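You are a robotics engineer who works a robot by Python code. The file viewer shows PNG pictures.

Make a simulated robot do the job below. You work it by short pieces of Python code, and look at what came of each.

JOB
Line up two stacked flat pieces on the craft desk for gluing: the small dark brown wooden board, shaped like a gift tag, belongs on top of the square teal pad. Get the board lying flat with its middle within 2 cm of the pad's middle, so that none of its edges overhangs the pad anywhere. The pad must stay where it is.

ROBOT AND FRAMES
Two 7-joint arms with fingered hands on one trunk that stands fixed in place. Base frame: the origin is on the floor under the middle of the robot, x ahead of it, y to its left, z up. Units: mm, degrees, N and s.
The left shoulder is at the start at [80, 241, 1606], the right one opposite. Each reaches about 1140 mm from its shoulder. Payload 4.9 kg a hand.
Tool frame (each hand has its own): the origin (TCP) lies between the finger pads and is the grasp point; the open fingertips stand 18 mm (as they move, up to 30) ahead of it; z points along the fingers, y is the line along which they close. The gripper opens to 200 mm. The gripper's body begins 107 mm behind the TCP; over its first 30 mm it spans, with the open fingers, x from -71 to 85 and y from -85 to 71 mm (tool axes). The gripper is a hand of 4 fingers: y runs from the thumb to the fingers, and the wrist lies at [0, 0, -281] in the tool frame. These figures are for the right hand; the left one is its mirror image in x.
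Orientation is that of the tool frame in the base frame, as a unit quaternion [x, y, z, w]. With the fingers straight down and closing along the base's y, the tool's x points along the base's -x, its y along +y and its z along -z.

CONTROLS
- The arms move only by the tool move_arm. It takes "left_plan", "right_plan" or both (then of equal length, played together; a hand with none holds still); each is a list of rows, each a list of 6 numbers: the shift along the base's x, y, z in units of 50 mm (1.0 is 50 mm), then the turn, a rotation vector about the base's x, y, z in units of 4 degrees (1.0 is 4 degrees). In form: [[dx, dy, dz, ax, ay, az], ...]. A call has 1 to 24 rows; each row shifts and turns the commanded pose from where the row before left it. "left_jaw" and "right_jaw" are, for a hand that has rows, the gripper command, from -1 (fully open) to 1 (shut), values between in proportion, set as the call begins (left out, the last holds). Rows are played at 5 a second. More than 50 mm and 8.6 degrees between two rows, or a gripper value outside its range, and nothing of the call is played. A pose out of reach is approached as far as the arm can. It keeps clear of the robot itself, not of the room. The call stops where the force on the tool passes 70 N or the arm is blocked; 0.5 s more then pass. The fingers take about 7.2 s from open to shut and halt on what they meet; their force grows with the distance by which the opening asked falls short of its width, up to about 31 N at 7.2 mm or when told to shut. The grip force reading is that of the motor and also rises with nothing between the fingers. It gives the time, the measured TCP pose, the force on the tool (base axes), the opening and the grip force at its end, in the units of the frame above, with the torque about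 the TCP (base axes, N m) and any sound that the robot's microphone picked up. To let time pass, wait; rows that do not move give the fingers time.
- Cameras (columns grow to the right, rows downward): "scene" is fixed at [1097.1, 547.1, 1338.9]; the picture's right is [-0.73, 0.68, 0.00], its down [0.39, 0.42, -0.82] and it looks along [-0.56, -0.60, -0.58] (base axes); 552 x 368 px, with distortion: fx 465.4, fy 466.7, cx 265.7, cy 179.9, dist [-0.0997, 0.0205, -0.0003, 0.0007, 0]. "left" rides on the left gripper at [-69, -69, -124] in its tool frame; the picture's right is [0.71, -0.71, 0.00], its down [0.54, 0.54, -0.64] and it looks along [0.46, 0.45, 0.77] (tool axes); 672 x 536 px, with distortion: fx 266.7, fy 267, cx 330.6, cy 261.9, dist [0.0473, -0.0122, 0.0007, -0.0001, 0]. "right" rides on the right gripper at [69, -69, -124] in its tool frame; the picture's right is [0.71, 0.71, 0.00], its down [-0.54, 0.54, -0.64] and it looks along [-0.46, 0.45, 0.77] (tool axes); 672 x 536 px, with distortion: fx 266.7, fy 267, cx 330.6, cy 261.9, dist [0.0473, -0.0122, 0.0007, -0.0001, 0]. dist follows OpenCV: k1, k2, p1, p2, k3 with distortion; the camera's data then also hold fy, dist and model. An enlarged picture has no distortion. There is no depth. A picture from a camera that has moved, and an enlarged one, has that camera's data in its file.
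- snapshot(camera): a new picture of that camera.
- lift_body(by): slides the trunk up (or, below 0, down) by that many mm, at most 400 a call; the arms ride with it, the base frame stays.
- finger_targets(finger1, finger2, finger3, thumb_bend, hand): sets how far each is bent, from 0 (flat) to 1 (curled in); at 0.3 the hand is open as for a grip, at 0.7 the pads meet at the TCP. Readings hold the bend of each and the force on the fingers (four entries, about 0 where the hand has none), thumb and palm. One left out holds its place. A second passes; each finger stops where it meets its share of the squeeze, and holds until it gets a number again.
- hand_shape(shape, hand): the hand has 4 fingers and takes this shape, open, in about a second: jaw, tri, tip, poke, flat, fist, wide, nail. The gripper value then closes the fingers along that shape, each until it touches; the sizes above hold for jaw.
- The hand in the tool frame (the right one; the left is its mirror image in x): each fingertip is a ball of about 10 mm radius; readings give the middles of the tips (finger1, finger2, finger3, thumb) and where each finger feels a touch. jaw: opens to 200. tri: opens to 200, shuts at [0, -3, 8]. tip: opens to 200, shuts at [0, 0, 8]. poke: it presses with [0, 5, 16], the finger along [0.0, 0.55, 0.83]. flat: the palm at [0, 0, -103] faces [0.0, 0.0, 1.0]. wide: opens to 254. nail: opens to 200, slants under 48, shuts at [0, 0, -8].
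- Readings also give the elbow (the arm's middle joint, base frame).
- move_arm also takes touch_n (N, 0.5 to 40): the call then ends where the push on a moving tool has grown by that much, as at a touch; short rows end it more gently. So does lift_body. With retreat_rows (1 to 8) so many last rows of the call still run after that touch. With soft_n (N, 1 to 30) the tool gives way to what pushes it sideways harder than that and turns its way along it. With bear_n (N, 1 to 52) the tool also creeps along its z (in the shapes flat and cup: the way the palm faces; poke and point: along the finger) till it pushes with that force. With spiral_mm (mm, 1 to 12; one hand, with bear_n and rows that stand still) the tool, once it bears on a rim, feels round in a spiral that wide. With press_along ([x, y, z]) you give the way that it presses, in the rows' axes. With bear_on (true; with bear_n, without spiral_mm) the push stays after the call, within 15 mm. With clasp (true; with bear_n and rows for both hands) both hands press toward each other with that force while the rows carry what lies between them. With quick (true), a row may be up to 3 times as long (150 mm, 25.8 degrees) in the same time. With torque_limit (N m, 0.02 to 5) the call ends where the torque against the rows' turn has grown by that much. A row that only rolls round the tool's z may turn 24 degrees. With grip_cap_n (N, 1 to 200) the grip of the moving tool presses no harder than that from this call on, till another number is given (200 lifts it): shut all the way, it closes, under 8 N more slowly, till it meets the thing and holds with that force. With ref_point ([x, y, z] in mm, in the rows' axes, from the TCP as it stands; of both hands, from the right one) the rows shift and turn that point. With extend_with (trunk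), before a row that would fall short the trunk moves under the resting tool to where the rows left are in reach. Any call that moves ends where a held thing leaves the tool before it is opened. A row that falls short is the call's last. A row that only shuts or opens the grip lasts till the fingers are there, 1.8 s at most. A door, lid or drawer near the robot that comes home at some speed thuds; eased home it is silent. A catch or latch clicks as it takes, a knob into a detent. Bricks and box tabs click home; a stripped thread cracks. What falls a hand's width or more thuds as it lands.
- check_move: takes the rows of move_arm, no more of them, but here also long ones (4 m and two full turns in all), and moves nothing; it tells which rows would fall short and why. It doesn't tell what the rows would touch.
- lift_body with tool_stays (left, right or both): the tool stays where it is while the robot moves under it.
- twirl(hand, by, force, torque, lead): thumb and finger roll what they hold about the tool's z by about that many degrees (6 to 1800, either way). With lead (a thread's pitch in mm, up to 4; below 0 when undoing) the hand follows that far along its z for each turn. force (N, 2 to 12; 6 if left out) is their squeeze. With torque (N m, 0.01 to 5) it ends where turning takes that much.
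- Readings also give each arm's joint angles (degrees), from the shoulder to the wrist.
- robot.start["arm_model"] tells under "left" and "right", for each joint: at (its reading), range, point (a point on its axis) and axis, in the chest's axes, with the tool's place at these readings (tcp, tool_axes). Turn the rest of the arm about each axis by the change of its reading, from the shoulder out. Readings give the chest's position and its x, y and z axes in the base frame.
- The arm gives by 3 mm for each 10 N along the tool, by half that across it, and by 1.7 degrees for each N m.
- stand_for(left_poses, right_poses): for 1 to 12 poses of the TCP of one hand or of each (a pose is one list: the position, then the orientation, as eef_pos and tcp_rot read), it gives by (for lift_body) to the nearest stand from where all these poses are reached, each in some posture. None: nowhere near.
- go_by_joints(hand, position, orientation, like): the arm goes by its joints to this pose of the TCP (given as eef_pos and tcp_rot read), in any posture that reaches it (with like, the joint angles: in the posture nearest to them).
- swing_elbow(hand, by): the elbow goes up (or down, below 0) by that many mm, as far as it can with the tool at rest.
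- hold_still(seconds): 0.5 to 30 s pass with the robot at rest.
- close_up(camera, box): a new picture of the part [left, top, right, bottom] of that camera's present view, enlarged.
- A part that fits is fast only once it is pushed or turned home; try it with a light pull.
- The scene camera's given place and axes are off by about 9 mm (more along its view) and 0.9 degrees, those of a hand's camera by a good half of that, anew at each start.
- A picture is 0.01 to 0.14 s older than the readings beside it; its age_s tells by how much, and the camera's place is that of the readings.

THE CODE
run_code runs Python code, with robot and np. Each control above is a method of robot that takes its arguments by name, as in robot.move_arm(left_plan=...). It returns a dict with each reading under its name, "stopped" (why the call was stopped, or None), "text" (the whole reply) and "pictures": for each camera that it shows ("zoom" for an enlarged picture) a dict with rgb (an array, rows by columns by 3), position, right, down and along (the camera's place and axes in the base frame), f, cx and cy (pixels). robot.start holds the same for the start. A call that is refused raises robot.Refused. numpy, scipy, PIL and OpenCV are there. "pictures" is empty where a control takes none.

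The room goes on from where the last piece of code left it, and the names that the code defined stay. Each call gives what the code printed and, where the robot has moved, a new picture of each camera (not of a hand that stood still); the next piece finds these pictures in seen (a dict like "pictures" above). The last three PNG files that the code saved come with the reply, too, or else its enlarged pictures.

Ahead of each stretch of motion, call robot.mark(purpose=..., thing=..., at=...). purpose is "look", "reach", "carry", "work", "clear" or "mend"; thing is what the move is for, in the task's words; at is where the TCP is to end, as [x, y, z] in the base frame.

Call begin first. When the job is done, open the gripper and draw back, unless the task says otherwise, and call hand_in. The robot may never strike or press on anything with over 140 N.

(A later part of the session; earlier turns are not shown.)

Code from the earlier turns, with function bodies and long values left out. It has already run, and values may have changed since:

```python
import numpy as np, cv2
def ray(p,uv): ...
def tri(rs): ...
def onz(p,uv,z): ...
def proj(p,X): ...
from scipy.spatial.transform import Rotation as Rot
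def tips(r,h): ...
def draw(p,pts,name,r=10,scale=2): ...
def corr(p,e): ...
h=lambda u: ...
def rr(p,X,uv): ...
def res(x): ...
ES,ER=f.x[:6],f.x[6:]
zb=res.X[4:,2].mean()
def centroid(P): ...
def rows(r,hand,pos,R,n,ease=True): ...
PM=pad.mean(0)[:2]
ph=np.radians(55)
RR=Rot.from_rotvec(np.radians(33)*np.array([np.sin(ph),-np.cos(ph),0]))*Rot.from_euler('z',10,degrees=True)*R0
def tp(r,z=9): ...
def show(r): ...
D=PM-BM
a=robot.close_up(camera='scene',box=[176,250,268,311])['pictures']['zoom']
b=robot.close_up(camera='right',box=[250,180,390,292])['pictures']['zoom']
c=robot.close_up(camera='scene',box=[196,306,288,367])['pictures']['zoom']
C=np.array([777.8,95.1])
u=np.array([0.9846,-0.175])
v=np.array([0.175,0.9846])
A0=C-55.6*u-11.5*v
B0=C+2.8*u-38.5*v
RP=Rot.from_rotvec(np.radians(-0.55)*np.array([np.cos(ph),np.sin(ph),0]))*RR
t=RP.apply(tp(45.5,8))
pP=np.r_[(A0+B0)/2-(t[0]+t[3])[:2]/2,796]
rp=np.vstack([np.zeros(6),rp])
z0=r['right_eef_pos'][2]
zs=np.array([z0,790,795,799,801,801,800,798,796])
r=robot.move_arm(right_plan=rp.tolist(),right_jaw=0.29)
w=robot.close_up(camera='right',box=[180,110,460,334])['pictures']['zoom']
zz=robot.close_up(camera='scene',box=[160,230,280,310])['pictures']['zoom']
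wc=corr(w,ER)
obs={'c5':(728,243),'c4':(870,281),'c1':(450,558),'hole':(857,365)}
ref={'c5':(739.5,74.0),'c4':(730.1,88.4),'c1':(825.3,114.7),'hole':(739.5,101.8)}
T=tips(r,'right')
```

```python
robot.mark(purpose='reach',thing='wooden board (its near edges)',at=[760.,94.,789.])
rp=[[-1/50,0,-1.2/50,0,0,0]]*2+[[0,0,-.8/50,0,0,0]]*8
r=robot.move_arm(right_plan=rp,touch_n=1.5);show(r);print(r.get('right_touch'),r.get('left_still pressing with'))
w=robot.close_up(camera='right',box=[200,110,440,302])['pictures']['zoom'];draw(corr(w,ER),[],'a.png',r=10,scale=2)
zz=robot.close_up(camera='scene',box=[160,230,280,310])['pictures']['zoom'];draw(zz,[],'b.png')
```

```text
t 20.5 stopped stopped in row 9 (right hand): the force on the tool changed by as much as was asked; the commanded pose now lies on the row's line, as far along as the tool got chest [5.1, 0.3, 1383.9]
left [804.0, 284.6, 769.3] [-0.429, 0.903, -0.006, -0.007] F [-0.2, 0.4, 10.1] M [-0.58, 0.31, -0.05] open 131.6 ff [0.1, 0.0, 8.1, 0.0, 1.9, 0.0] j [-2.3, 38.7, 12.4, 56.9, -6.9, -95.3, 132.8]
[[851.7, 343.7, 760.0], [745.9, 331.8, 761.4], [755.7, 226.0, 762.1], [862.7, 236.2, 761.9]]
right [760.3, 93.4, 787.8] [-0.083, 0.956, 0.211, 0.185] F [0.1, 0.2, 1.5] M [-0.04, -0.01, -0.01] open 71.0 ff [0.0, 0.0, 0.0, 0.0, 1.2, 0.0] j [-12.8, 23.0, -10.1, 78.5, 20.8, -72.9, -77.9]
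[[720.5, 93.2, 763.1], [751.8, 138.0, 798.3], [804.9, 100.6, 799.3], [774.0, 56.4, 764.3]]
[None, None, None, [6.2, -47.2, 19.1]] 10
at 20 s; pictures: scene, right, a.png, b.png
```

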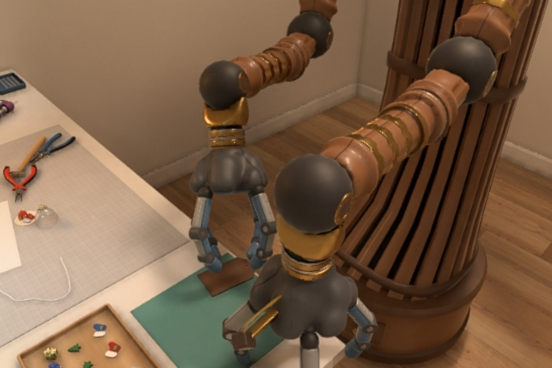

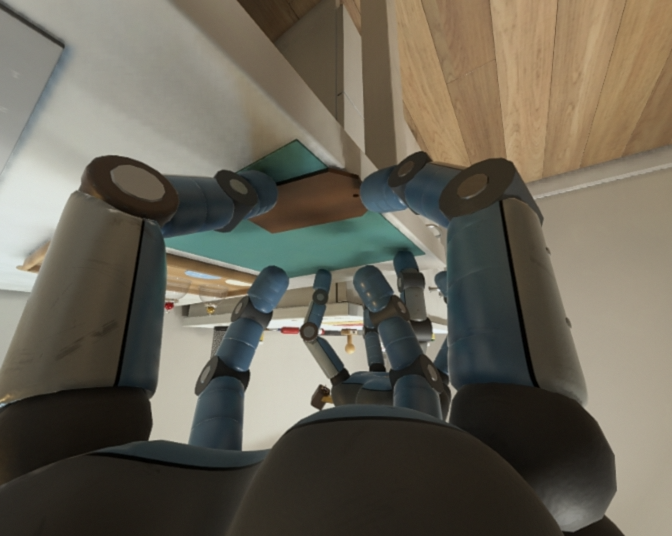

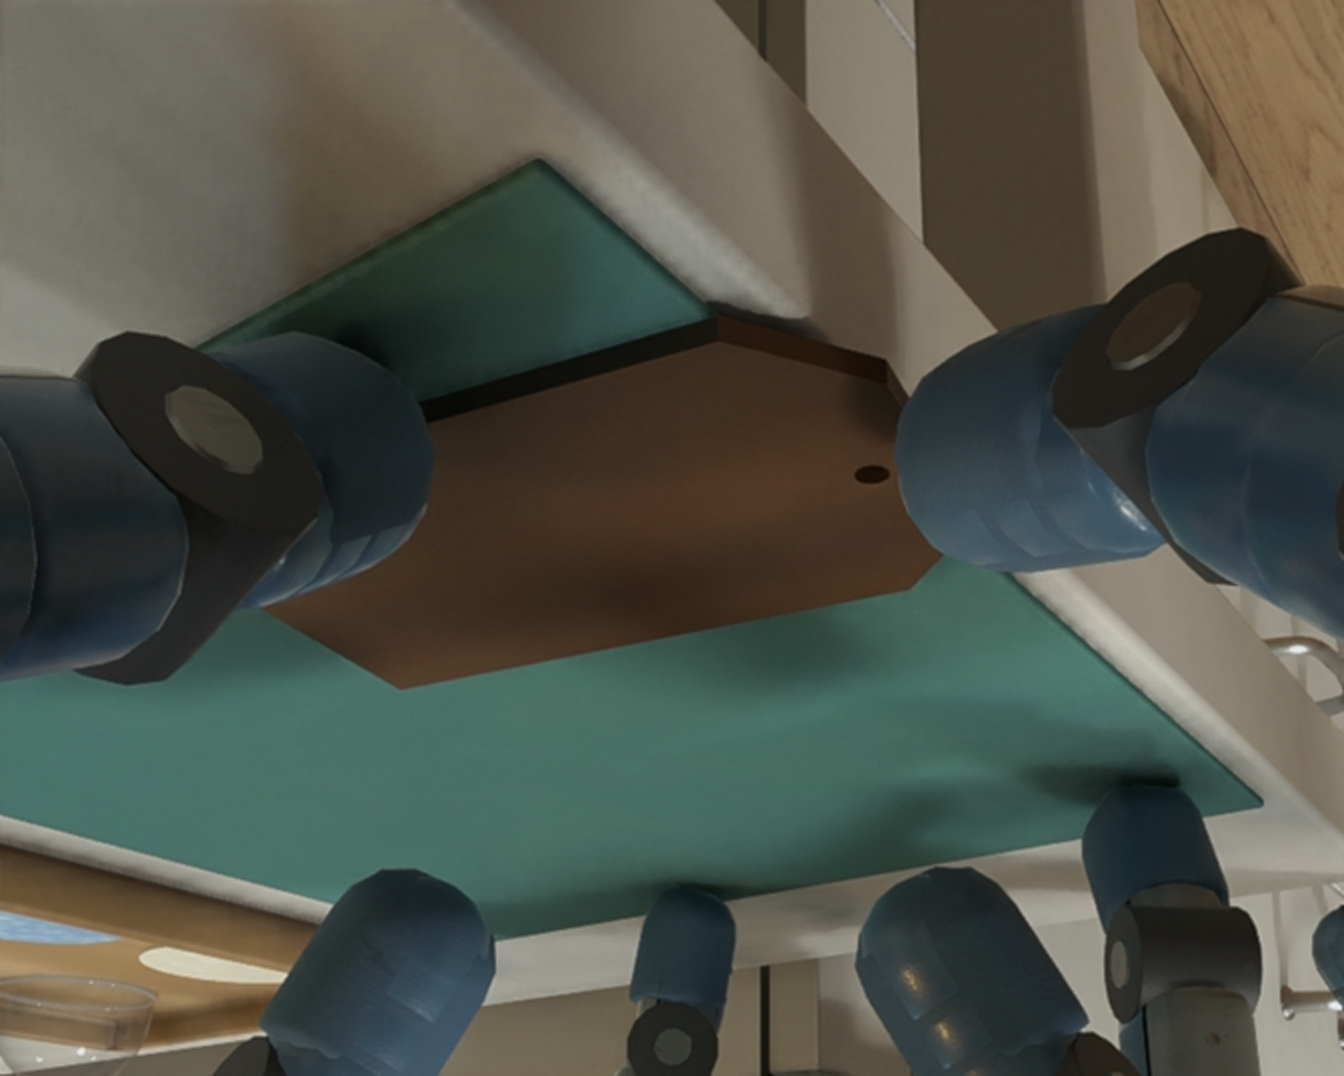

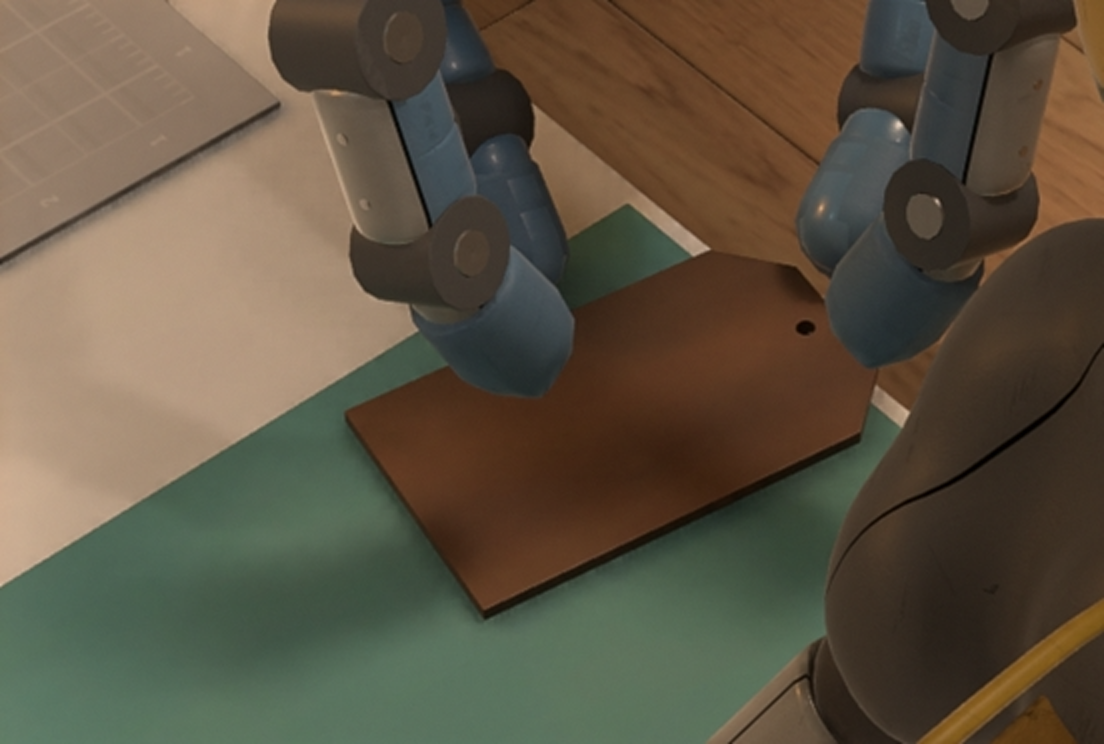

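```python
d=D/np.linalg.norm(D)
robot.mark(purpose='work',thing='wooden board (push it by its edges to the middle of the teal pad)',at=[float(760+D[0]+5*d[0]),float(93.6+D[1]+5*d[1]),788.5])
st=[1,1.5]+[2]*15
rp=[[float(d[0]*a/50),float(d[1]*a/50),0,0,0,0] for a in st];rp[0][2]=.5/50
r=robot.move_arm(right_plan=rp,touch_n=3.0);show(r);print(r.get('right_touch'),r.get('left_still pressing with'))
w=robot.close_up(camera='right',box=[200,110,440,302])['pictures']['zoom'];draw(corr(w,ER),[],'a.png',r=10,scale=1)
zz=robot.close_up(camera='scene',box=[160,230,280,310])['pictures']['zoom'];draw(zz,[],'b.png')
```

```text
t 23.6 stopped stopped in row 13 (right hand): the force on the tool changed by as much as was asked; the commanded pose now lies on the row's line, as far along as the tool got chest [5.0, 0.3, 1383.9]
left [804.5, 284.2, 769.5] [-0.429, 0.903, -0.006, -0.007] F [0.3, -0.2, 9.9] M [-0.55, 0.22, -0.04] open 132.5 ff [0.0, 0.0, 7.0, 0.1, 2.3, 0.0] j [-2.4, 38.6, 12.4, 57.1, -6.8, -95.2, 132.8]
[[852.2, 343.3, 760.2], [746.4, 331.4, 761.6], [756.2, 225.6, 762.3], [863.2, 235.8, 762.1]]
right [776.3, 107.5, 790.0] [-0.086, 0.955, 0.214, 0.187] F [-0.6, 1.3, 3.9] M [-0.06, -0.03, 0.02] open 69.4 ff [0.0, 0.0, 0.1, 0.1, 3.6, 0.0] j [-13.6, 25.6, -10.4, 74.8, 21.3, -71.3, -78.0]
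[[736.7, 107.1, 765.1], [768.5, 150.8, 800.6], [820.0, 114.1, 800.8], [790.0, 72.6, 767.2]]
[None, None, None, [6.0, -46.1, 19.3]] 10
at 24 s; pictures: scene, right, a.png, b.png
```

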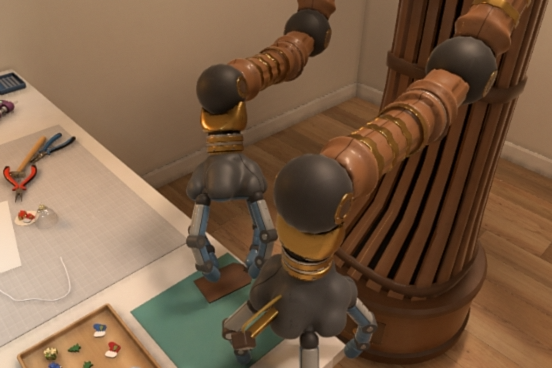

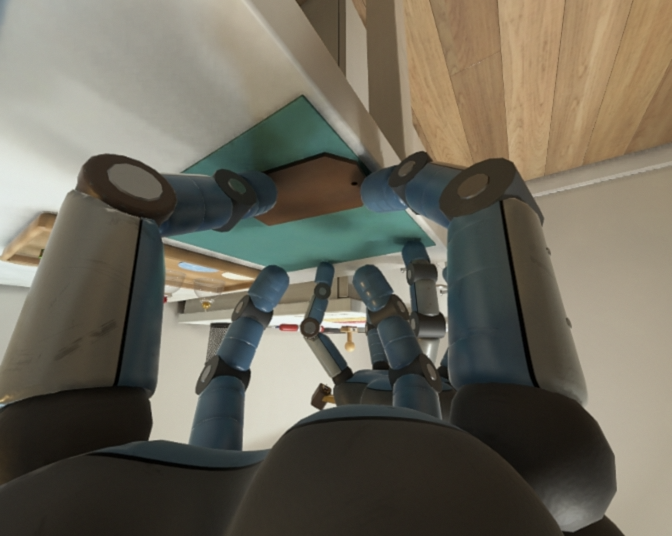

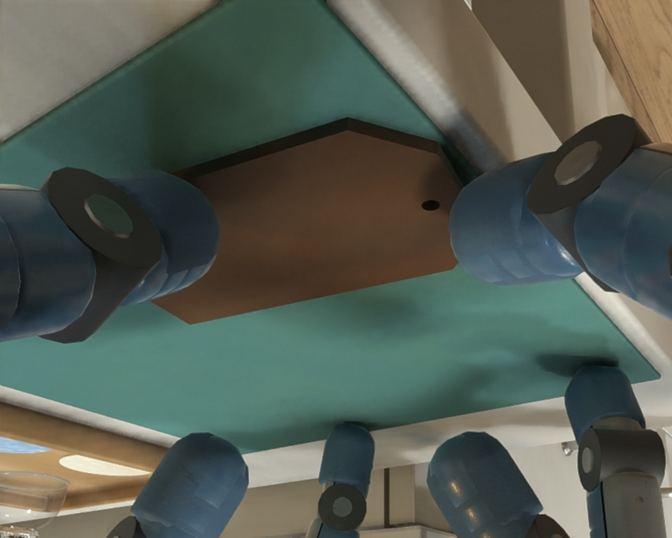

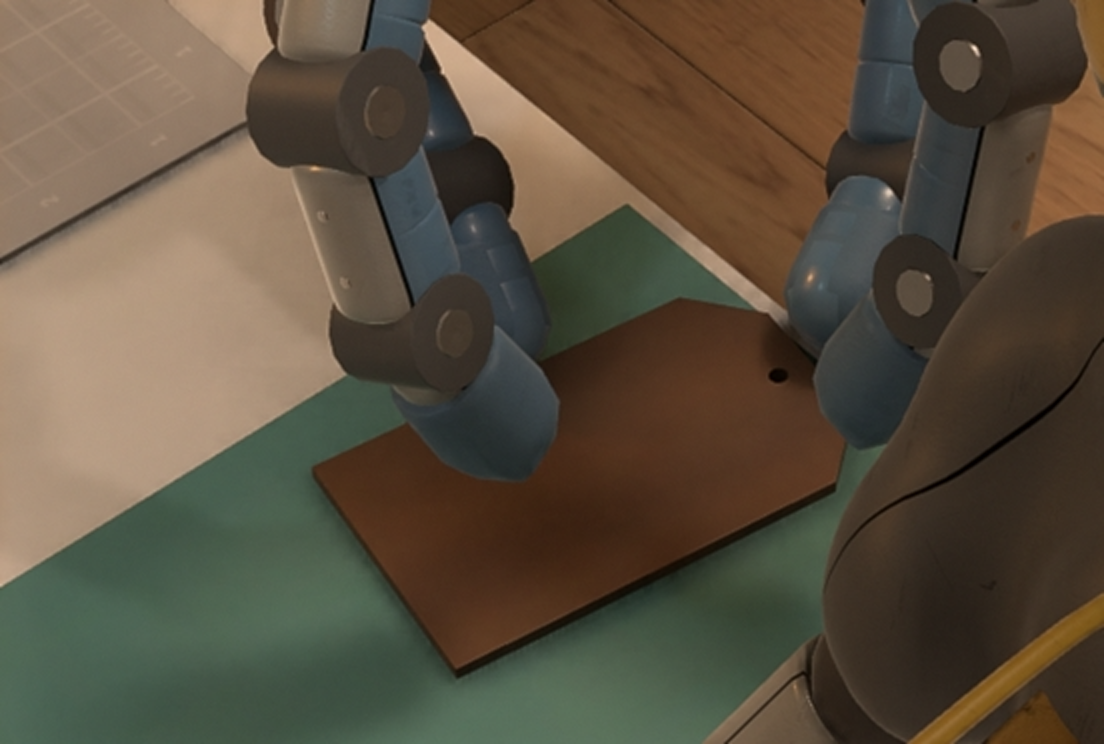

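```python
zc=corr(zz,ES)
old={'c0':(346,412),'c1':(485,611),'hole':(805,327),'c5':(710,251),'c2':(861,434)}
new={'c0':(313,468),'c1':(457,672),'hole':(778,375),'c5':(680,298),'c2':(836,483)}
ref.update(c0=(815.8,60.5),c2=(749,128.2))
cur={}
for k in old:
    dl=onz(zc,h(new[k]),754)-onz(zc,h(old[k]),754);cur[k]=ref[k]+dl[:2];print(k,dl,cur[k])
Rn=Rot.from_quat(r['right_tcp_rot']);tc=Rn.apply(r['right_touch'][3])+r['right_eef_pos']
uu=cur['c0']-cur['c5'];uu/=np.linalg.norm(uu);vv=np.array([-uu[1],uu[0]])
print('contact',tc,'inside the long side by',(tc[:2]-cur['c5'])@vv,'angle',np.degrees(np.arctan2(uu[1],uu[0])))
wc=corr(w,ER)
obs={'c5':(348,130),'c1':(190,323),'hole':(431,205)}
for z in (753,754,755.3,756.5):print(z,{k:(onz(wc,x,z)[:2]-cur[k]).round(1).tolist() for k,x in obs.items()},onz(corr(seen['right'],ER),(303,96),z-3) if False else '',onz(wc,(659,376),z-3),onz(wc,(320,0),z-3),onz(wc,(222,0),z-3))
a=robot.close_up(camera='right',box=[215,145,327,235])['pictures']['zoom'];draw(corr(a,ER),[tc],'a.png',r=.5,scale=2)
print(r['text'])
```

```text
c0 [12.47  7.17  0.  ] [828.27  67.67]
c1 [11.75  7.54  0.  ] [837.05 122.24]
hole [11.73  5.94  0.  ] [751.23 107.74]
c5 [12.22  5.83  0.  ] [751.72  79.83]
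c2 [11.18  5.87  0.  ] [760.18 134.07]
contact [788.25  74.31 754.1 ] inside the long side by 0.27623561838878935 angle -9.02379520163655
753 {'c5': [2.2, 3.4], 'c1': [4.8, 4.6], 'hole': [2.2, 4.8]}  [742.15 253.73 750.  ] [742.39  60.03 750.  ] [754.59  51.82 750.  ]
754 {'c5': [1.4, 2.4], 'c1': [3.1, 3.1], 'hole': [1.4, 3.4]}  [741.53 250.89 751.  ] [741.77  59.27 751.  ] [753.84  51.16 751.  ]
755.3 {'c5': [0.4, 1.0], 'c1': [0.8, 1.1], 'hole': [0.4, 1.6]}  [740.73 247.2  752.3 ] [740.96  58.29 752.3 ] [752.86  50.29 752.3 ]
756.5 {'c5': [-0.5, -0.2], 'c1': [-1.3, -0.7], 'hole': [-0.5, -0.0]}  [739.99 243.8  753.5 ] [740.22  57.39 753.5 ] [751.96  49.5  753.5 ]
a.png [596.15 324.44]
time: 23.6
left_eef_pos: [804.5, 284.2, 769.5]
left_tcp_rot: [-0.429, 0.903, -0.006, -0.007]
left_ft_force: [0.3, -0.2, 9.9]
left_still pressing with: 10
left_moment: [-0.55, 0.22, -0.04]
left_opening: 132.5
left_grasp_force: 0.0
left_shape: jaw
left_bend: [0.44, 0.44, 0.44, 0.44]
left_finger forces: [0.0, 0.0, 7.0, 0.1, 2.3, 0.0]
left_fingertips: [[-76.1, 0.4, 7.9], [0.0, 74.9, 7.5], [75.8, 0.4, 8.5], [0.3, -76.0, 7.8]]
left_touch: [-, -, [77.6, 1.8, 19.0], [-6.0, -81.1, 18.0]]
left_joint angles: [-2.4, 38.6, 12.4, 57.1, -6.8, -95.2, 132.8]
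left_elbow: [391.0, 237.8, 1058.4]
right_eef_pos: [776.3, 107.5, 790.0]
right_tcp_rot: [-0.086, 0.955, 0.214, 0.187]
right_ft_force: [-0.6, 1.3, 3.9]
right_moment: [-0.06, -0.03, 0.02]
right_opening: 69.4
right_grasp_force: 0.1
right_shape: jaw
right_bend: [0.56, 0.56, 0.56, 0.56]
right_finger forces: [0.0, 0.0, 0.1, 0.1, 3.6, 0.0]
right_fingertips: [[46.1, 0.0, 8.0], [-0.7, 44.6, 7.7], [-44.8, -0.7, 7.9], [-0.6, -43.1, 8.1]]
right_touch: [-, -, -, [6.0, -46.1, 19.3]]
right_joint angles: [-13.6, 25.6, -10.4, 74.8, 21.3, -71.3, -78.0]
right_elbow: [301.6, -179.4, 999.0]
right joints allow a turn about the tool's z of: [330.0, -100.0]
trunk travel left (down, up): [-402.0, 438.0]
chest position: [5.0, 0.3, 1383.9]
chest axes: [[1.0, 0.0, -0.0038], [0.0, 1.0, -0.0005], [0.0038, 0.0005, 1.0]]
stopped in row 13 (right hand): the force on the tool changed by as much as was asked; the commanded pose now lies on the row's line, as far along as the tool got
at 24 s; pictures: a.png
```

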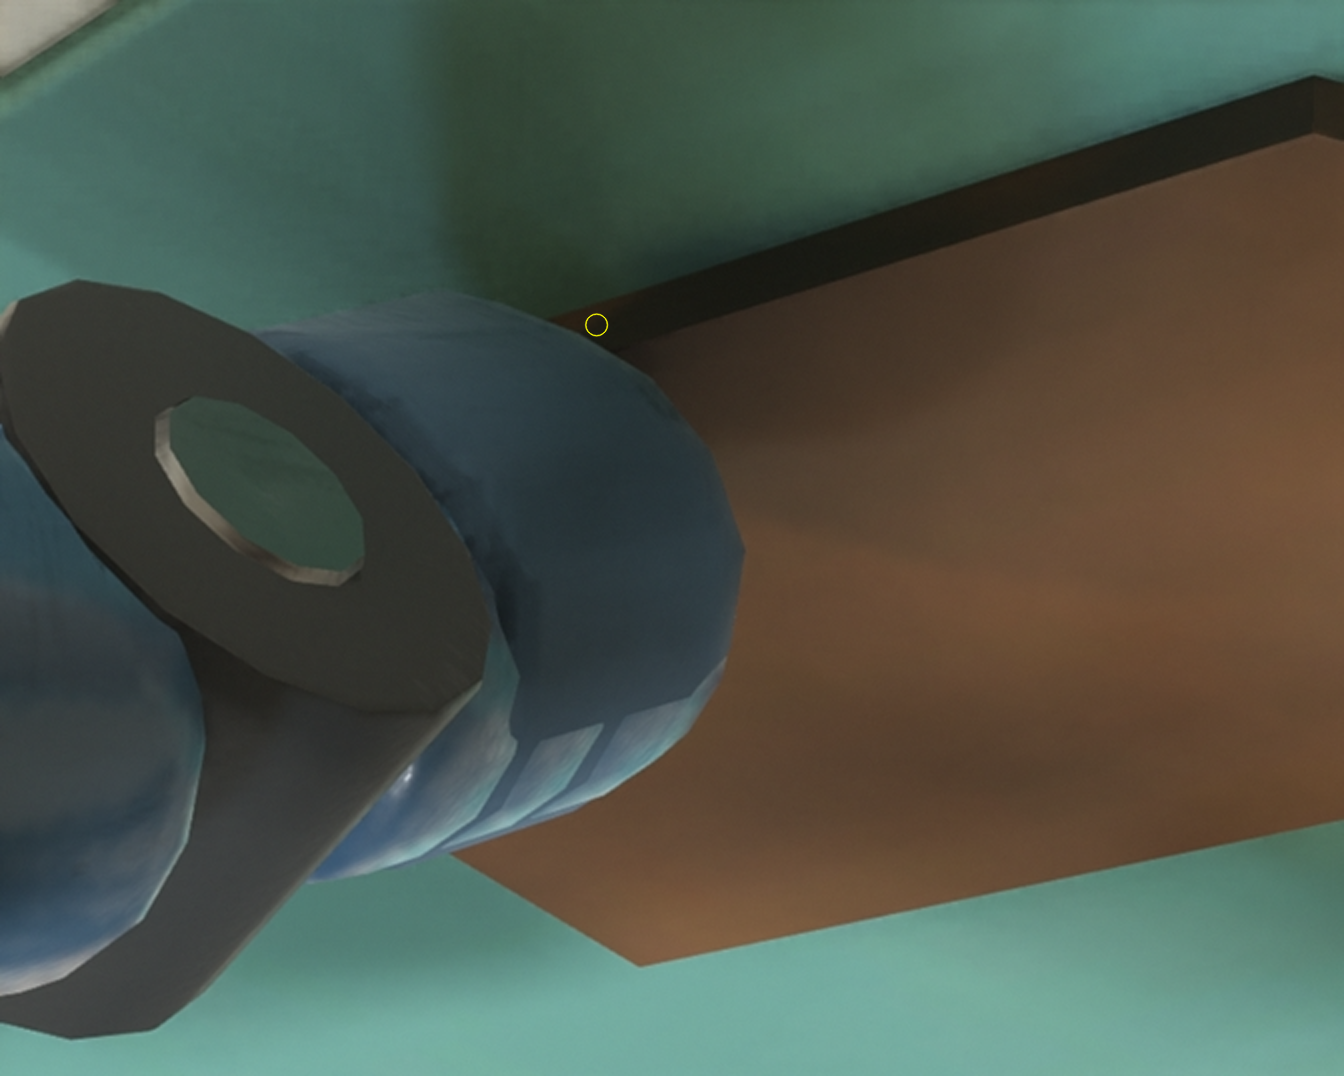

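```python
robot.mark(purpose='mend',thing='wooden board (take the thumb off its edge)',at=[776.,104.,791.])
f1=tips(r,'right')[0]-np.array(r['right_eef_pos'])
ax=np.array([np.cos(ph),np.sin(ph),0])
rp=[[0,0,0]+list(map(float,(ax*a+np.array([0,0,b]))/4)) for a,b in [(-2,0),(-2,-1),(-1,-3),(0,-2)]]
r=robot.move_arm(right_plan=rp,ref_point=[float(x) for x in f1]);show(r);print(r.get('right_touch'),r.get('left_still pressing with'))
def look():
    global w,zz
    w=robot.close_up(camera='right',box=[300,130,450,250])['pictures']['zoom'];draw(corr(w,ER),[],'a.png',r=10,scale=1)
    zz=robot.close_up(camera='scene',box=[140,240,290,340])['pictures']['zoom'];draw(zz,[],'b.png')
look()
```

```text
t 25.5 stopped None chest [5.1, 0.4, 1383.9]
left [804.3, 284.3, 769.3] [-0.429, 0.903, -0.006, -0.007] F [-0.5, 1.1, 10.8] M [-0.59, 0.24, -0.08] open 131.8 ff [0.0, 0.0, 7.9, 0.0, 2.9, 0.0] j [-2.4, 38.5, 12.5, 57.1, -6.8, -95.2, 132.8]
[[852.0, 343.4, 760.0], [746.2, 331.5, 761.4], [756.0, 225.7, 762.1], [863.0, 235.9, 761.9]]
right [774.2, 105.1, 790.0] [-0.045, 0.957, 0.176, 0.227] F [1.0, 0.5, 0.0] M [0.02, -0.04, -0.02] open 70.2 ff [0.1, 0.0, 0.0, 0.0, 0.1, 0.1] j [-15.3, 22.9, -11.2, 78.9, 12.7, -68.7, -69.8]
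[[736.4, 107.7, 762.6], [770.6, 149.5, 798.0], [817.6, 107.5, 803.3], [785.8, 65.4, 768.0]]
None 10
at 26 s; pictures: scene, right, a.png, b.png
```

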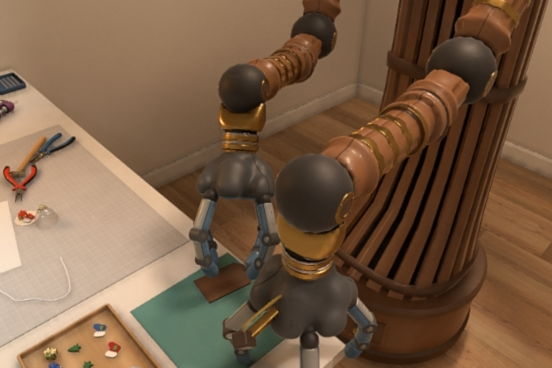

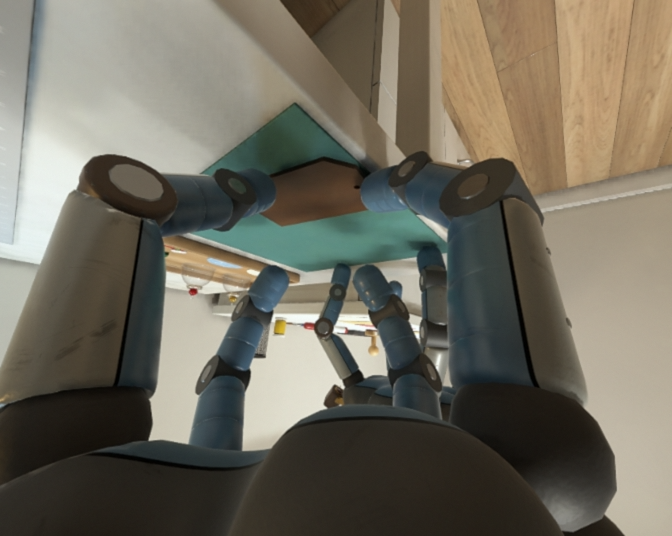

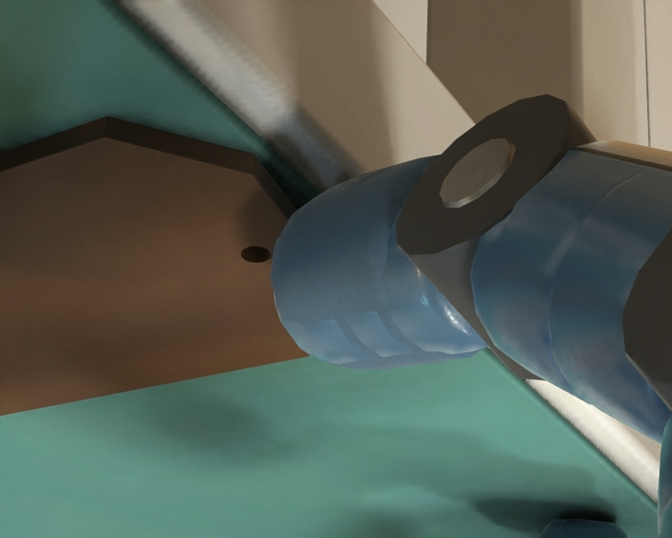

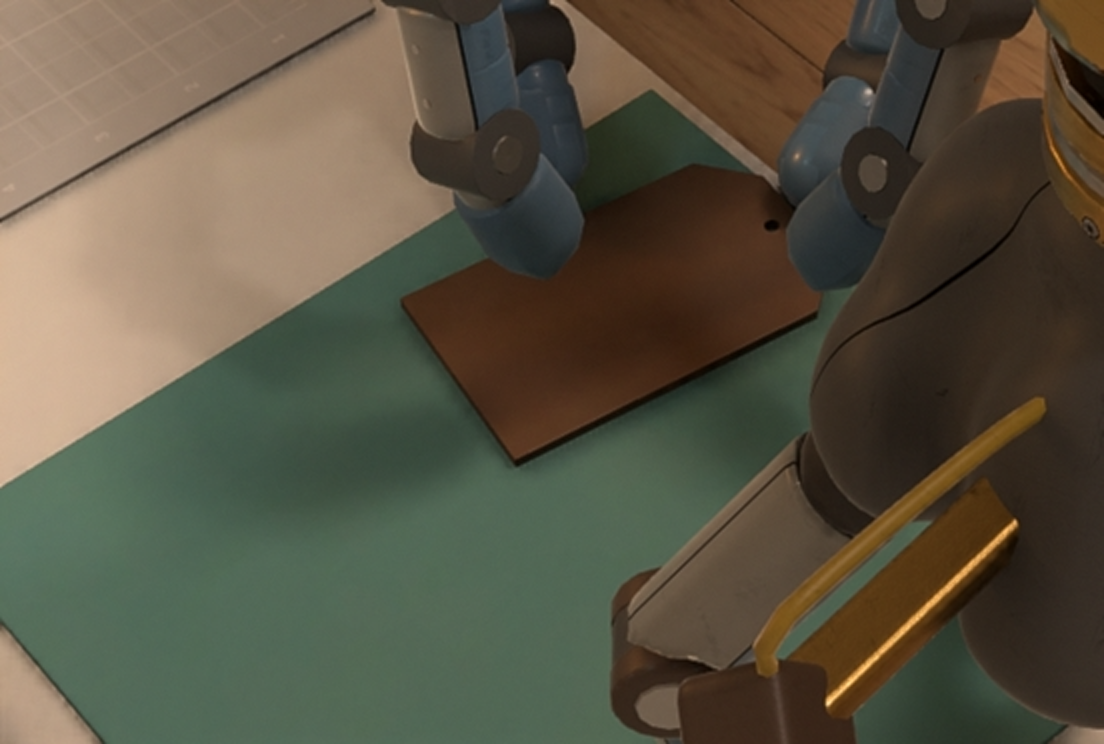

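```python
def meas(zz):
    zc=corr(zz,ES);im=zz['rgb'].astype(float)
    # top view of the board's plane, 4 px a mm
    xs=np.arange(720,950,.25);ys=np.arange(35,260,.25);Xg,Yg=np.meshgrid(xs,ys)
    V=np.stack([Xg,Yg,np.full_like(Xg,zb)],-1)-zc['position']
    U=(V@zc['right'])/(V@zc['along'])*zc['f']+zc['cx'];W=(V@zc['down'])/(V@zc['along'])*zc['f']+zc['cy']
    return cv2.remap(zz['rgb'],U.astype('f4'),W.astype('f4'),cv2.INTER_LINEAR)
def pose_from(zz,c0,c1,hole=None):
    zc=corr(zz,ES);o=np.array([2.6,1.7])
    a,b=[onz(zc,h(x),zb)[:2]+o for x in (c0,c1)]
    m=(a+b)/2
    if hole is None: vv=(b-a)/np.linalg.norm(b-a);uu=np.array([vv[1],-vv[0]])
    else: uu=m-(onz(zc,h(hole),zb)[:2]+o);uu/=np.linalg.norm(uu)
    return m-43.2*uu,np.degrees(np.arctan2(uu[1],uu[0]))
print(pose_from(zz,(401,299),(516,459),(771,224)))
d1=np.array([np.cos(np.radians(-7.5)),np.sin(np.radians(-7.5))])
p0=np.array(r['right_eef_pos'])
robot.mark(purpose='work',thing='wooden board (push its short end toward the middle of the teal pad)',at=[float(p0[0]+48*d1[0]),float(p0[1]+48*d1[1]),790.])
rp=[[float(d1[0]*a/50),float(d1[1]*a/50),0,0,0,0] for a in [1,1.5,1.5,2,2,2.5,3,3,3,2.5]];rp[0][2]=.2/50
r=robot.move_arm(right_plan=rp,touch_n=2.5);show(r);print(r.get('right_touch'),r.get('left_still pressing with'))
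look()
```

```text
(array([790.21, 100.85]), np.float64(-8.36939106920756))
t 27.9 stopped None chest [5.5, 0.3, 1383.9]
left [804.4, 284.1, 769.3] [-0.428, 0.904, -0.006, -0.009] F [-0.6, 0.4, 10.2] M [-0.6, 0.32, -0.08] open 131.7 ff [0.1, 0.1, 8.6, 0.1, 2.2, 0.0] j [-2.4, 38.7, 12.5, 56.9, -6.8, -95.3, 132.8]
[[852.2, 343.1, 759.8], [746.4, 331.4, 761.6], [756.0, 225.6, 762.4], [862.9, 235.6, 761.7]]
right [795.6, 101.5, 791.2] [-0.046, 0.957, 0.176, 0.227] F [0.0, 0.2, 0.0] M [0.0, -0.01, 0.02] open 70.2 ff [0.1, 0.0, 0.0, 0.0, 0.0, 0.0] j [-14.8, 25.5, -11.0, 74.9, 13.7, -67.5, -71.0]
[[757.8, 104.0, 763.8], [792.0, 145.9, 799.2], [839.0, 104.0, 804.6], [807.3, 61.8, 769.2]]
None 10
at 28 s; pictures: scene, right, a.png, b.png
```

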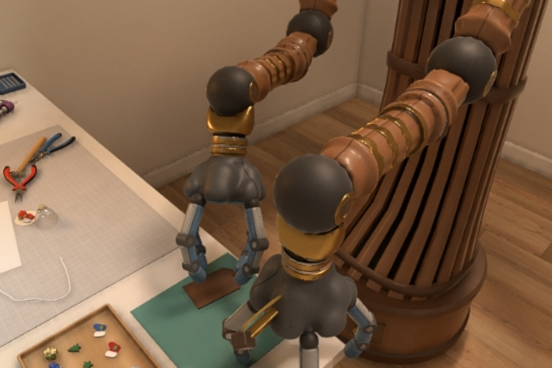

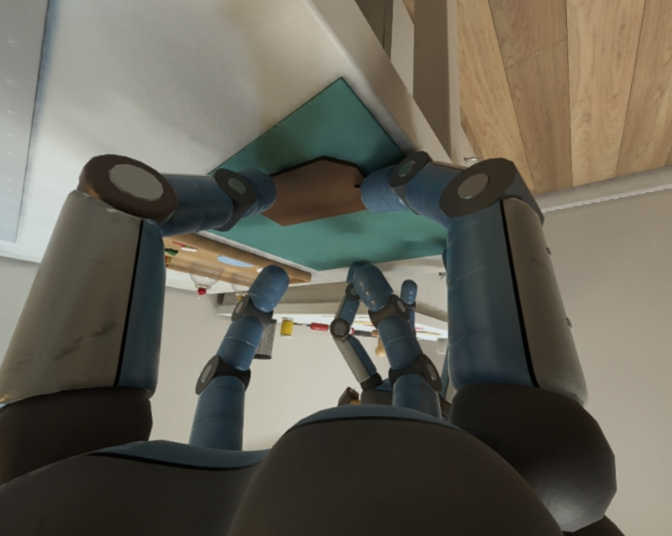

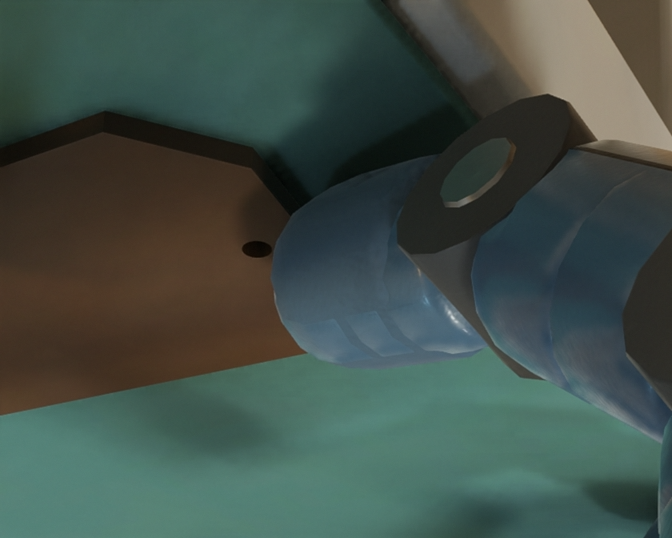

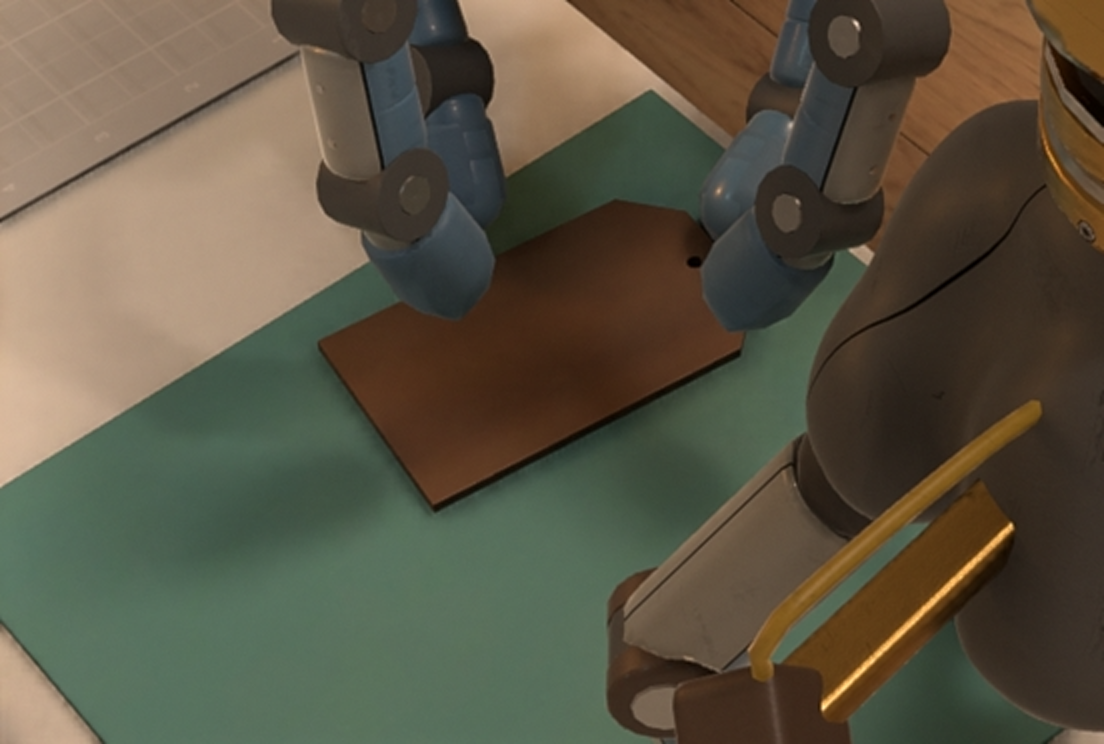

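```python
Cn,an=pose_from(zz,(318,344),(435,505),(694,261));print(Cn,an)
TG=PM+[2.6,1.7]+np.array([1,0])
d1=np.array([np.cos(np.radians(-11)),np.sin(np.radians(-11))]);d2=np.array([np.cos(np.radians(86)),np.sin(np.radians(86))])
a,b=np.linalg.solve(np.c_[d1,d2],TG-Cn);print(a,b)
st=np.array([1.5,2.5,3.5,4,4,4,3.5,2]);st=st/st.sum()*a
rp=[[float(d1[0]*s/50),float(d1[1]*s/50),-.05/50,0,0,0] for s in st]
r=robot.move_arm(right_plan=rp,touch_n=2.5);show(r);print(r.get('right_touch'),r.get('left_still pressing with'))
look()
```

```text
[811.08  98.39] -7.298443164698379
26.405029819568252 57.070144578223385
t 29.8 stopped None chest [5.6, 0.3, 1383.9]
left [804.5, 284.1, 769.2] [-0.428, 0.904, -0.006, -0.008] F [0.0, 0.8, 9.3] M [-0.59, 0.27, -0.06] open 131.6 ff [0.0, 0.0, 7.8, 0.0, 2.4, 0.0] j [-2.4, 38.6, 12.4, 57.1, -6.8, -95.3, 132.8]
[[852.3, 343.1, 759.8], [746.5, 331.4, 761.4], [756.1, 225.6, 762.2], [863.0, 235.6, 761.7]]
right [820.6, 98.6, 789.9] [-0.047, 0.956, 0.177, 0.228] F [0.3, -0.1, 0.5] M [0.01, -0.02, 0.02] open 70.2 ff [0.0, 0.0, 0.0, 0.1, 0.1, 0.0] j [-14.3, 28.7, -10.7, 69.8, 14.9, -65.8, -72.6]
[[782.9, 101.1, 762.4], [816.8, 143.0, 797.9], [864.0, 101.2, 803.4], [832.4, 58.9, 767.9]]
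None 10
at 30 s; pictures: scene, right, a.png, b.png
```

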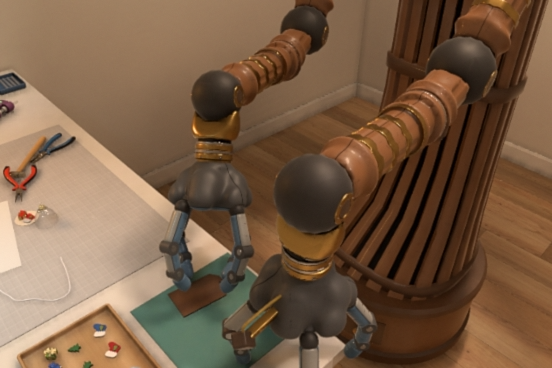

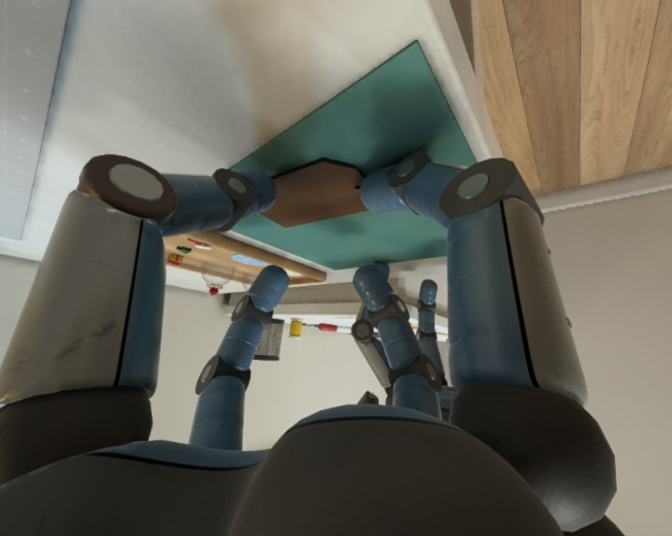

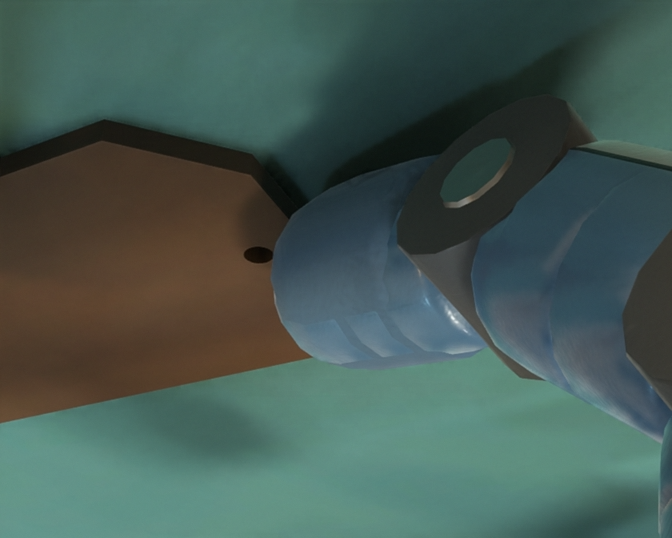

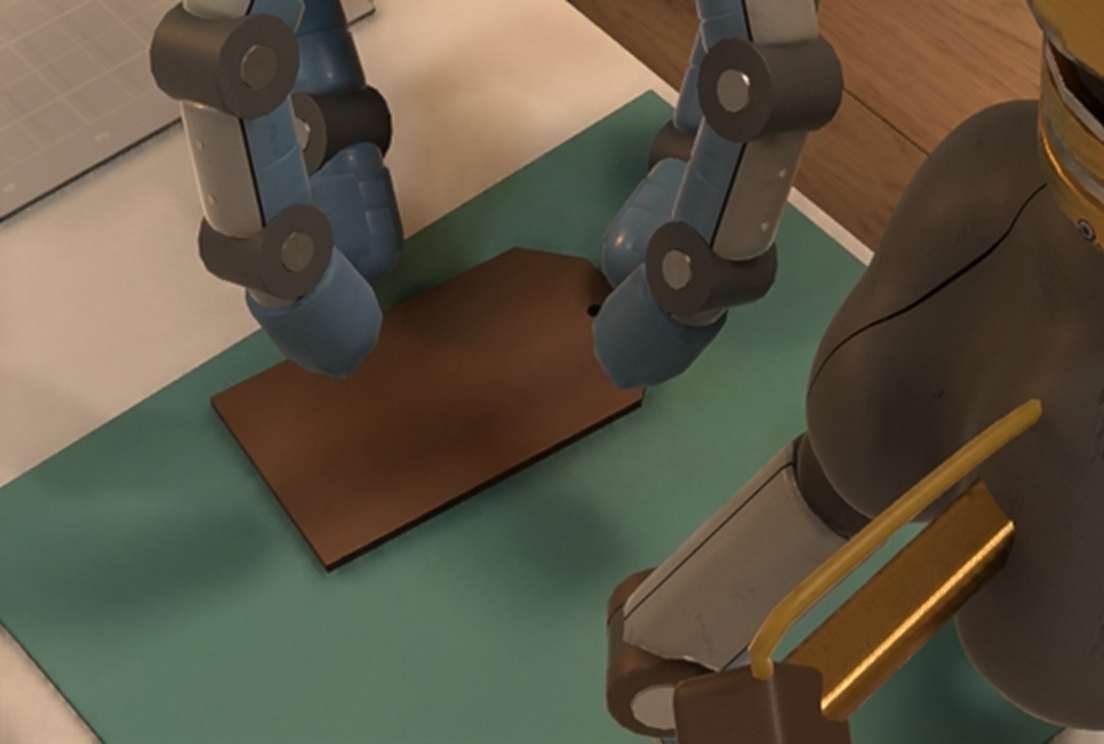

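```python
Cn,an=pose_from(zz,(211,399),(328,565),(595,309));print(Cn,an,TG-Cn)
u=np.array([np.cos(np.radians(an)),np.sin(np.radians(an))]);v=np.array([-u[1],u[0]])
F1=tips(r,'right')[0];print((F1[:2]-Cn)@u,(F1[:2]-Cn)@v)
dl=Cn-0.5*u-39.5*v-F1[:2];p0=np.array(r['right_eef_pos']);print(dl,F1[:2]+dl)
robot.mark(purpose='reach',thing='wooden board (middle of its long side)',at=[float(p0[0]+dl[0]),float(p0[1]+dl[1]),790.])
s=np.array([0,0,.08,.28,.53,.78,.95,1]);zs=np.array([0,5,9,11,11,10,8,5])
rp=np.c_[np.outer(np.diff(s),dl),np.diff(zs),np.zeros((7,3))]/50
rp[0,:2]-=u*1.5/50;rp[2,:2]+=u*1.5/50
print(robot.check_move(right_plan=rp.tolist()+[[.1,1.2,-.1,0,0,0]])['text'])
r=robot.move_arm(right_plan=rp.tolist());show(r)
r=robot.move_arm(right_plan=[[0,0,-1.2/50,0,0,0]]*2+[[0,0,-.8/50,0,0,0]]*7,touch_n=1.2);show(r);print(r.get('right_touch'),r.get('left_still pressing with'))
look()
```

```text
[837.2   95.13] -6.364912009835787 [ 3.77 55.15]
-54.66922201240656 -0.1366113545552555
[ 49.47 -45.13] [832.33  55.93]
every row is in reach
right fingertips at the last pose, as now bent (base frame): [[838.0, 114.0, 763.0], [871.0, 157.0, 798.0], [919.0, 115.0, 804.0], [887.0, 72.0, 768.0]]
t 31.7 stopped None chest [6.8, 0.3, 1383.7]
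left [804.3, 284.2, 769.3] [-0.428, 0.904, -0.006, -0.009] F [0.0, 1.5, 8.6] M [-0.49, 0.29, -0.06] open 131.5 ff [0.0, 0.0, 7.5, 0.1, 1.1, 0.0] j [-2.4, 38.7, 12.5, 56.9, -6.8, -95.4, 132.7]
[[852.1, 343.2, 759.8], [746.3, 331.5, 761.6], [755.9, 225.7, 762.4], [862.8, 235.7, 761.7]]
right [870.6, 53.0, 794.6] [-0.047, 0.956, 0.177, 0.228] F [0.0, -0.4, -0.6] M [0.01, 0.01, 0.01] open 70.2 ff [0.0, 0.0, 0.1, 0.1, 0.1, 0.1] j [-10.8, 33.7, -9.6, 62.1, 18.2, -64.2, -78.7]
[[832.9, 55.5, 767.1], [866.8, 97.4, 802.6], [914.0, 55.6, 808.1], [882.4, 13.3, 772.6]]
t 33.9 stopped stopped in row 9 (right hand): the force on the tool changed by as much as was asked; the commanded pose now lies on the row's line, as far along as the tool got chest [6.3, 0.2, 1383.7]
left [804.3, 284.0, 769.2] [-0.428, 0.904, -0.007, -0.006] F [0.4, 1.1, 10.5] M [-0.57, 0.51, -0.04] open 131.4 ff [0.0, 0.0, 10.2, 0.0, 0.4, 0.0] j [-2.4, 38.4, 12.5, 57.3, -6.8, -95.2, 132.8]
[[852.2, 343.0, 760.0], [746.3, 331.3, 761.1], [755.9, 225.5, 762.0], [862.9, 235.5, 762.0]]
right [870.2, 53.4, 789.8] [-0.047, 0.957, 0.177, 0.226] F [-0.6, 0.2, 2.0] M [0.0, 0.06, 0.0] open 69.7 ff [1.4, 0.0, 0.0, 0.1, 0.0, 0.1] j [-10.7, 33.8, -9.6, 61.3, 18.3, -63.6, -79.0]
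[[833.2, 56.8, 763.5], [866.4, 97.8, 797.8], [913.6, 56.0, 803.1], [881.9, 13.7, 767.8]]
[[43.8, -5.0, 19.9], None, None, None] 10
at 34 s; pictures: scene, right, a.png, b.png
```

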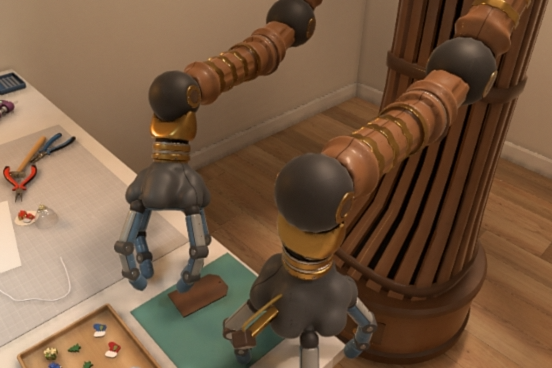

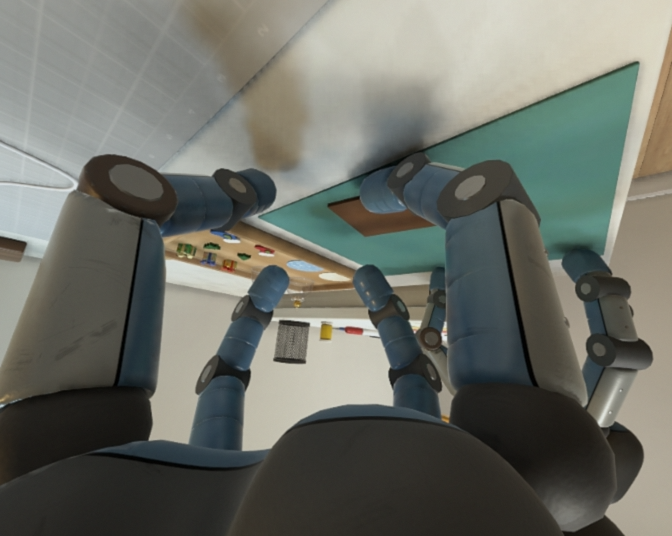

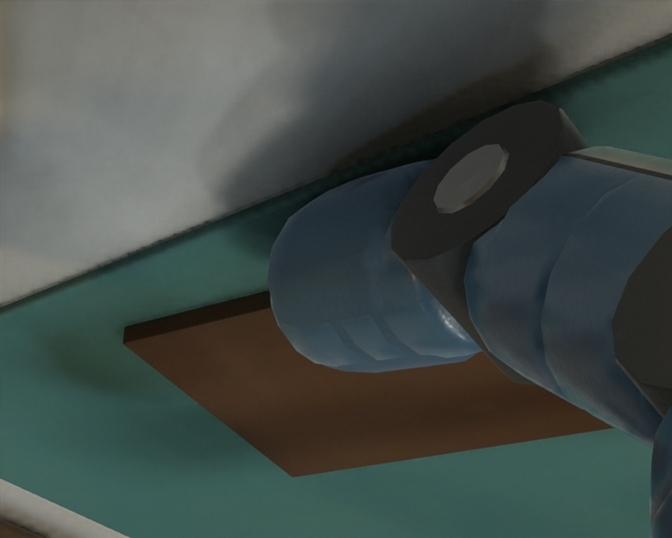

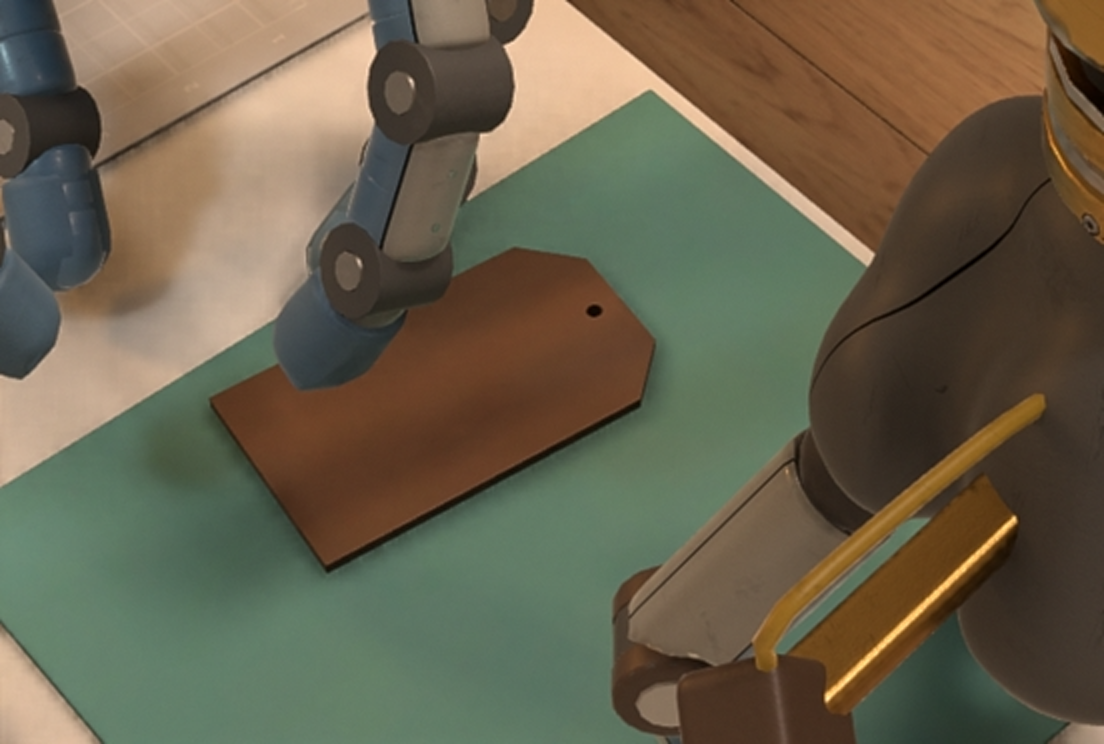

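```python
tc=Rot.from_quat(r['right_tcp_rot']).apply(r['right_touch'][0])+r['right_eef_pos'];print(tc,(tc[:2]-Cn)@u,(tc[:2]-Cn)@v)
p0=np.array(r['right_eef_pos'])
robot.mark(purpose='work',thing='wooden board (push its long side to the middle of the teal pad)',at=[float(p0[0]+61*d2[0]),float(p0[1]+61*d2[1]),790.])
rp=[[float(d2[0]*a/50),float(d2[1]*a/50),0,0,0,0] for a in [1,2,2,2.5,3,3.5,3.5,3.5,3.5,3,2.5]];rp[0][2]=.7/50
r=robot.move_arm(right_plan=rp,touch_n=2.5);show(r);print(r.get('right_touch'),r.get('left_still pressing with'))
look()
```

```text
[840.19  55.46 751.93] 7.3649687760145355 -39.09734440399184
t 36.6 stopped None chest [6.4, 0.3, 1383.7]
left [804.4, 284.2, 769.6] [-0.429, 0.903, -0.007, -0.008] F [0.3, 1.3, 9.9] M [-0.56, 0.26, -0.09] open 132.7 ff [0.0, 0.0, 8.3, 0.1, 2.2, 0.0] j [-2.4, 38.6, 12.5, 57.1, -6.8, -95.3, 132.7]
[[852.1, 343.3, 760.1], [746.3, 331.4, 761.7], [756.1, 225.5, 762.7], [863.1, 235.8, 762.2]]
right [872.9, 82.1, 789.8] [-0.046, 0.957, 0.176, 0.226] F [1.2, -1.2, 1.1] M [-0.06, 0.04, 0.04] open 70.2 ff [1.4, 0.1, 0.0, 0.0, 0.0, 0.0] j [-13.0, 35.6, -10.1, 58.3, 17.6, -61.9, -76.7]
[[835.9, 85.5, 763.5], [869.3, 126.5, 797.8], [916.3, 84.7, 803.1], [884.5, 42.4, 767.8]]
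[[44.3, 0.4, 19.0], None, None, None] 10
at 37 s; pictures: scene, right, a.png, b.png
```

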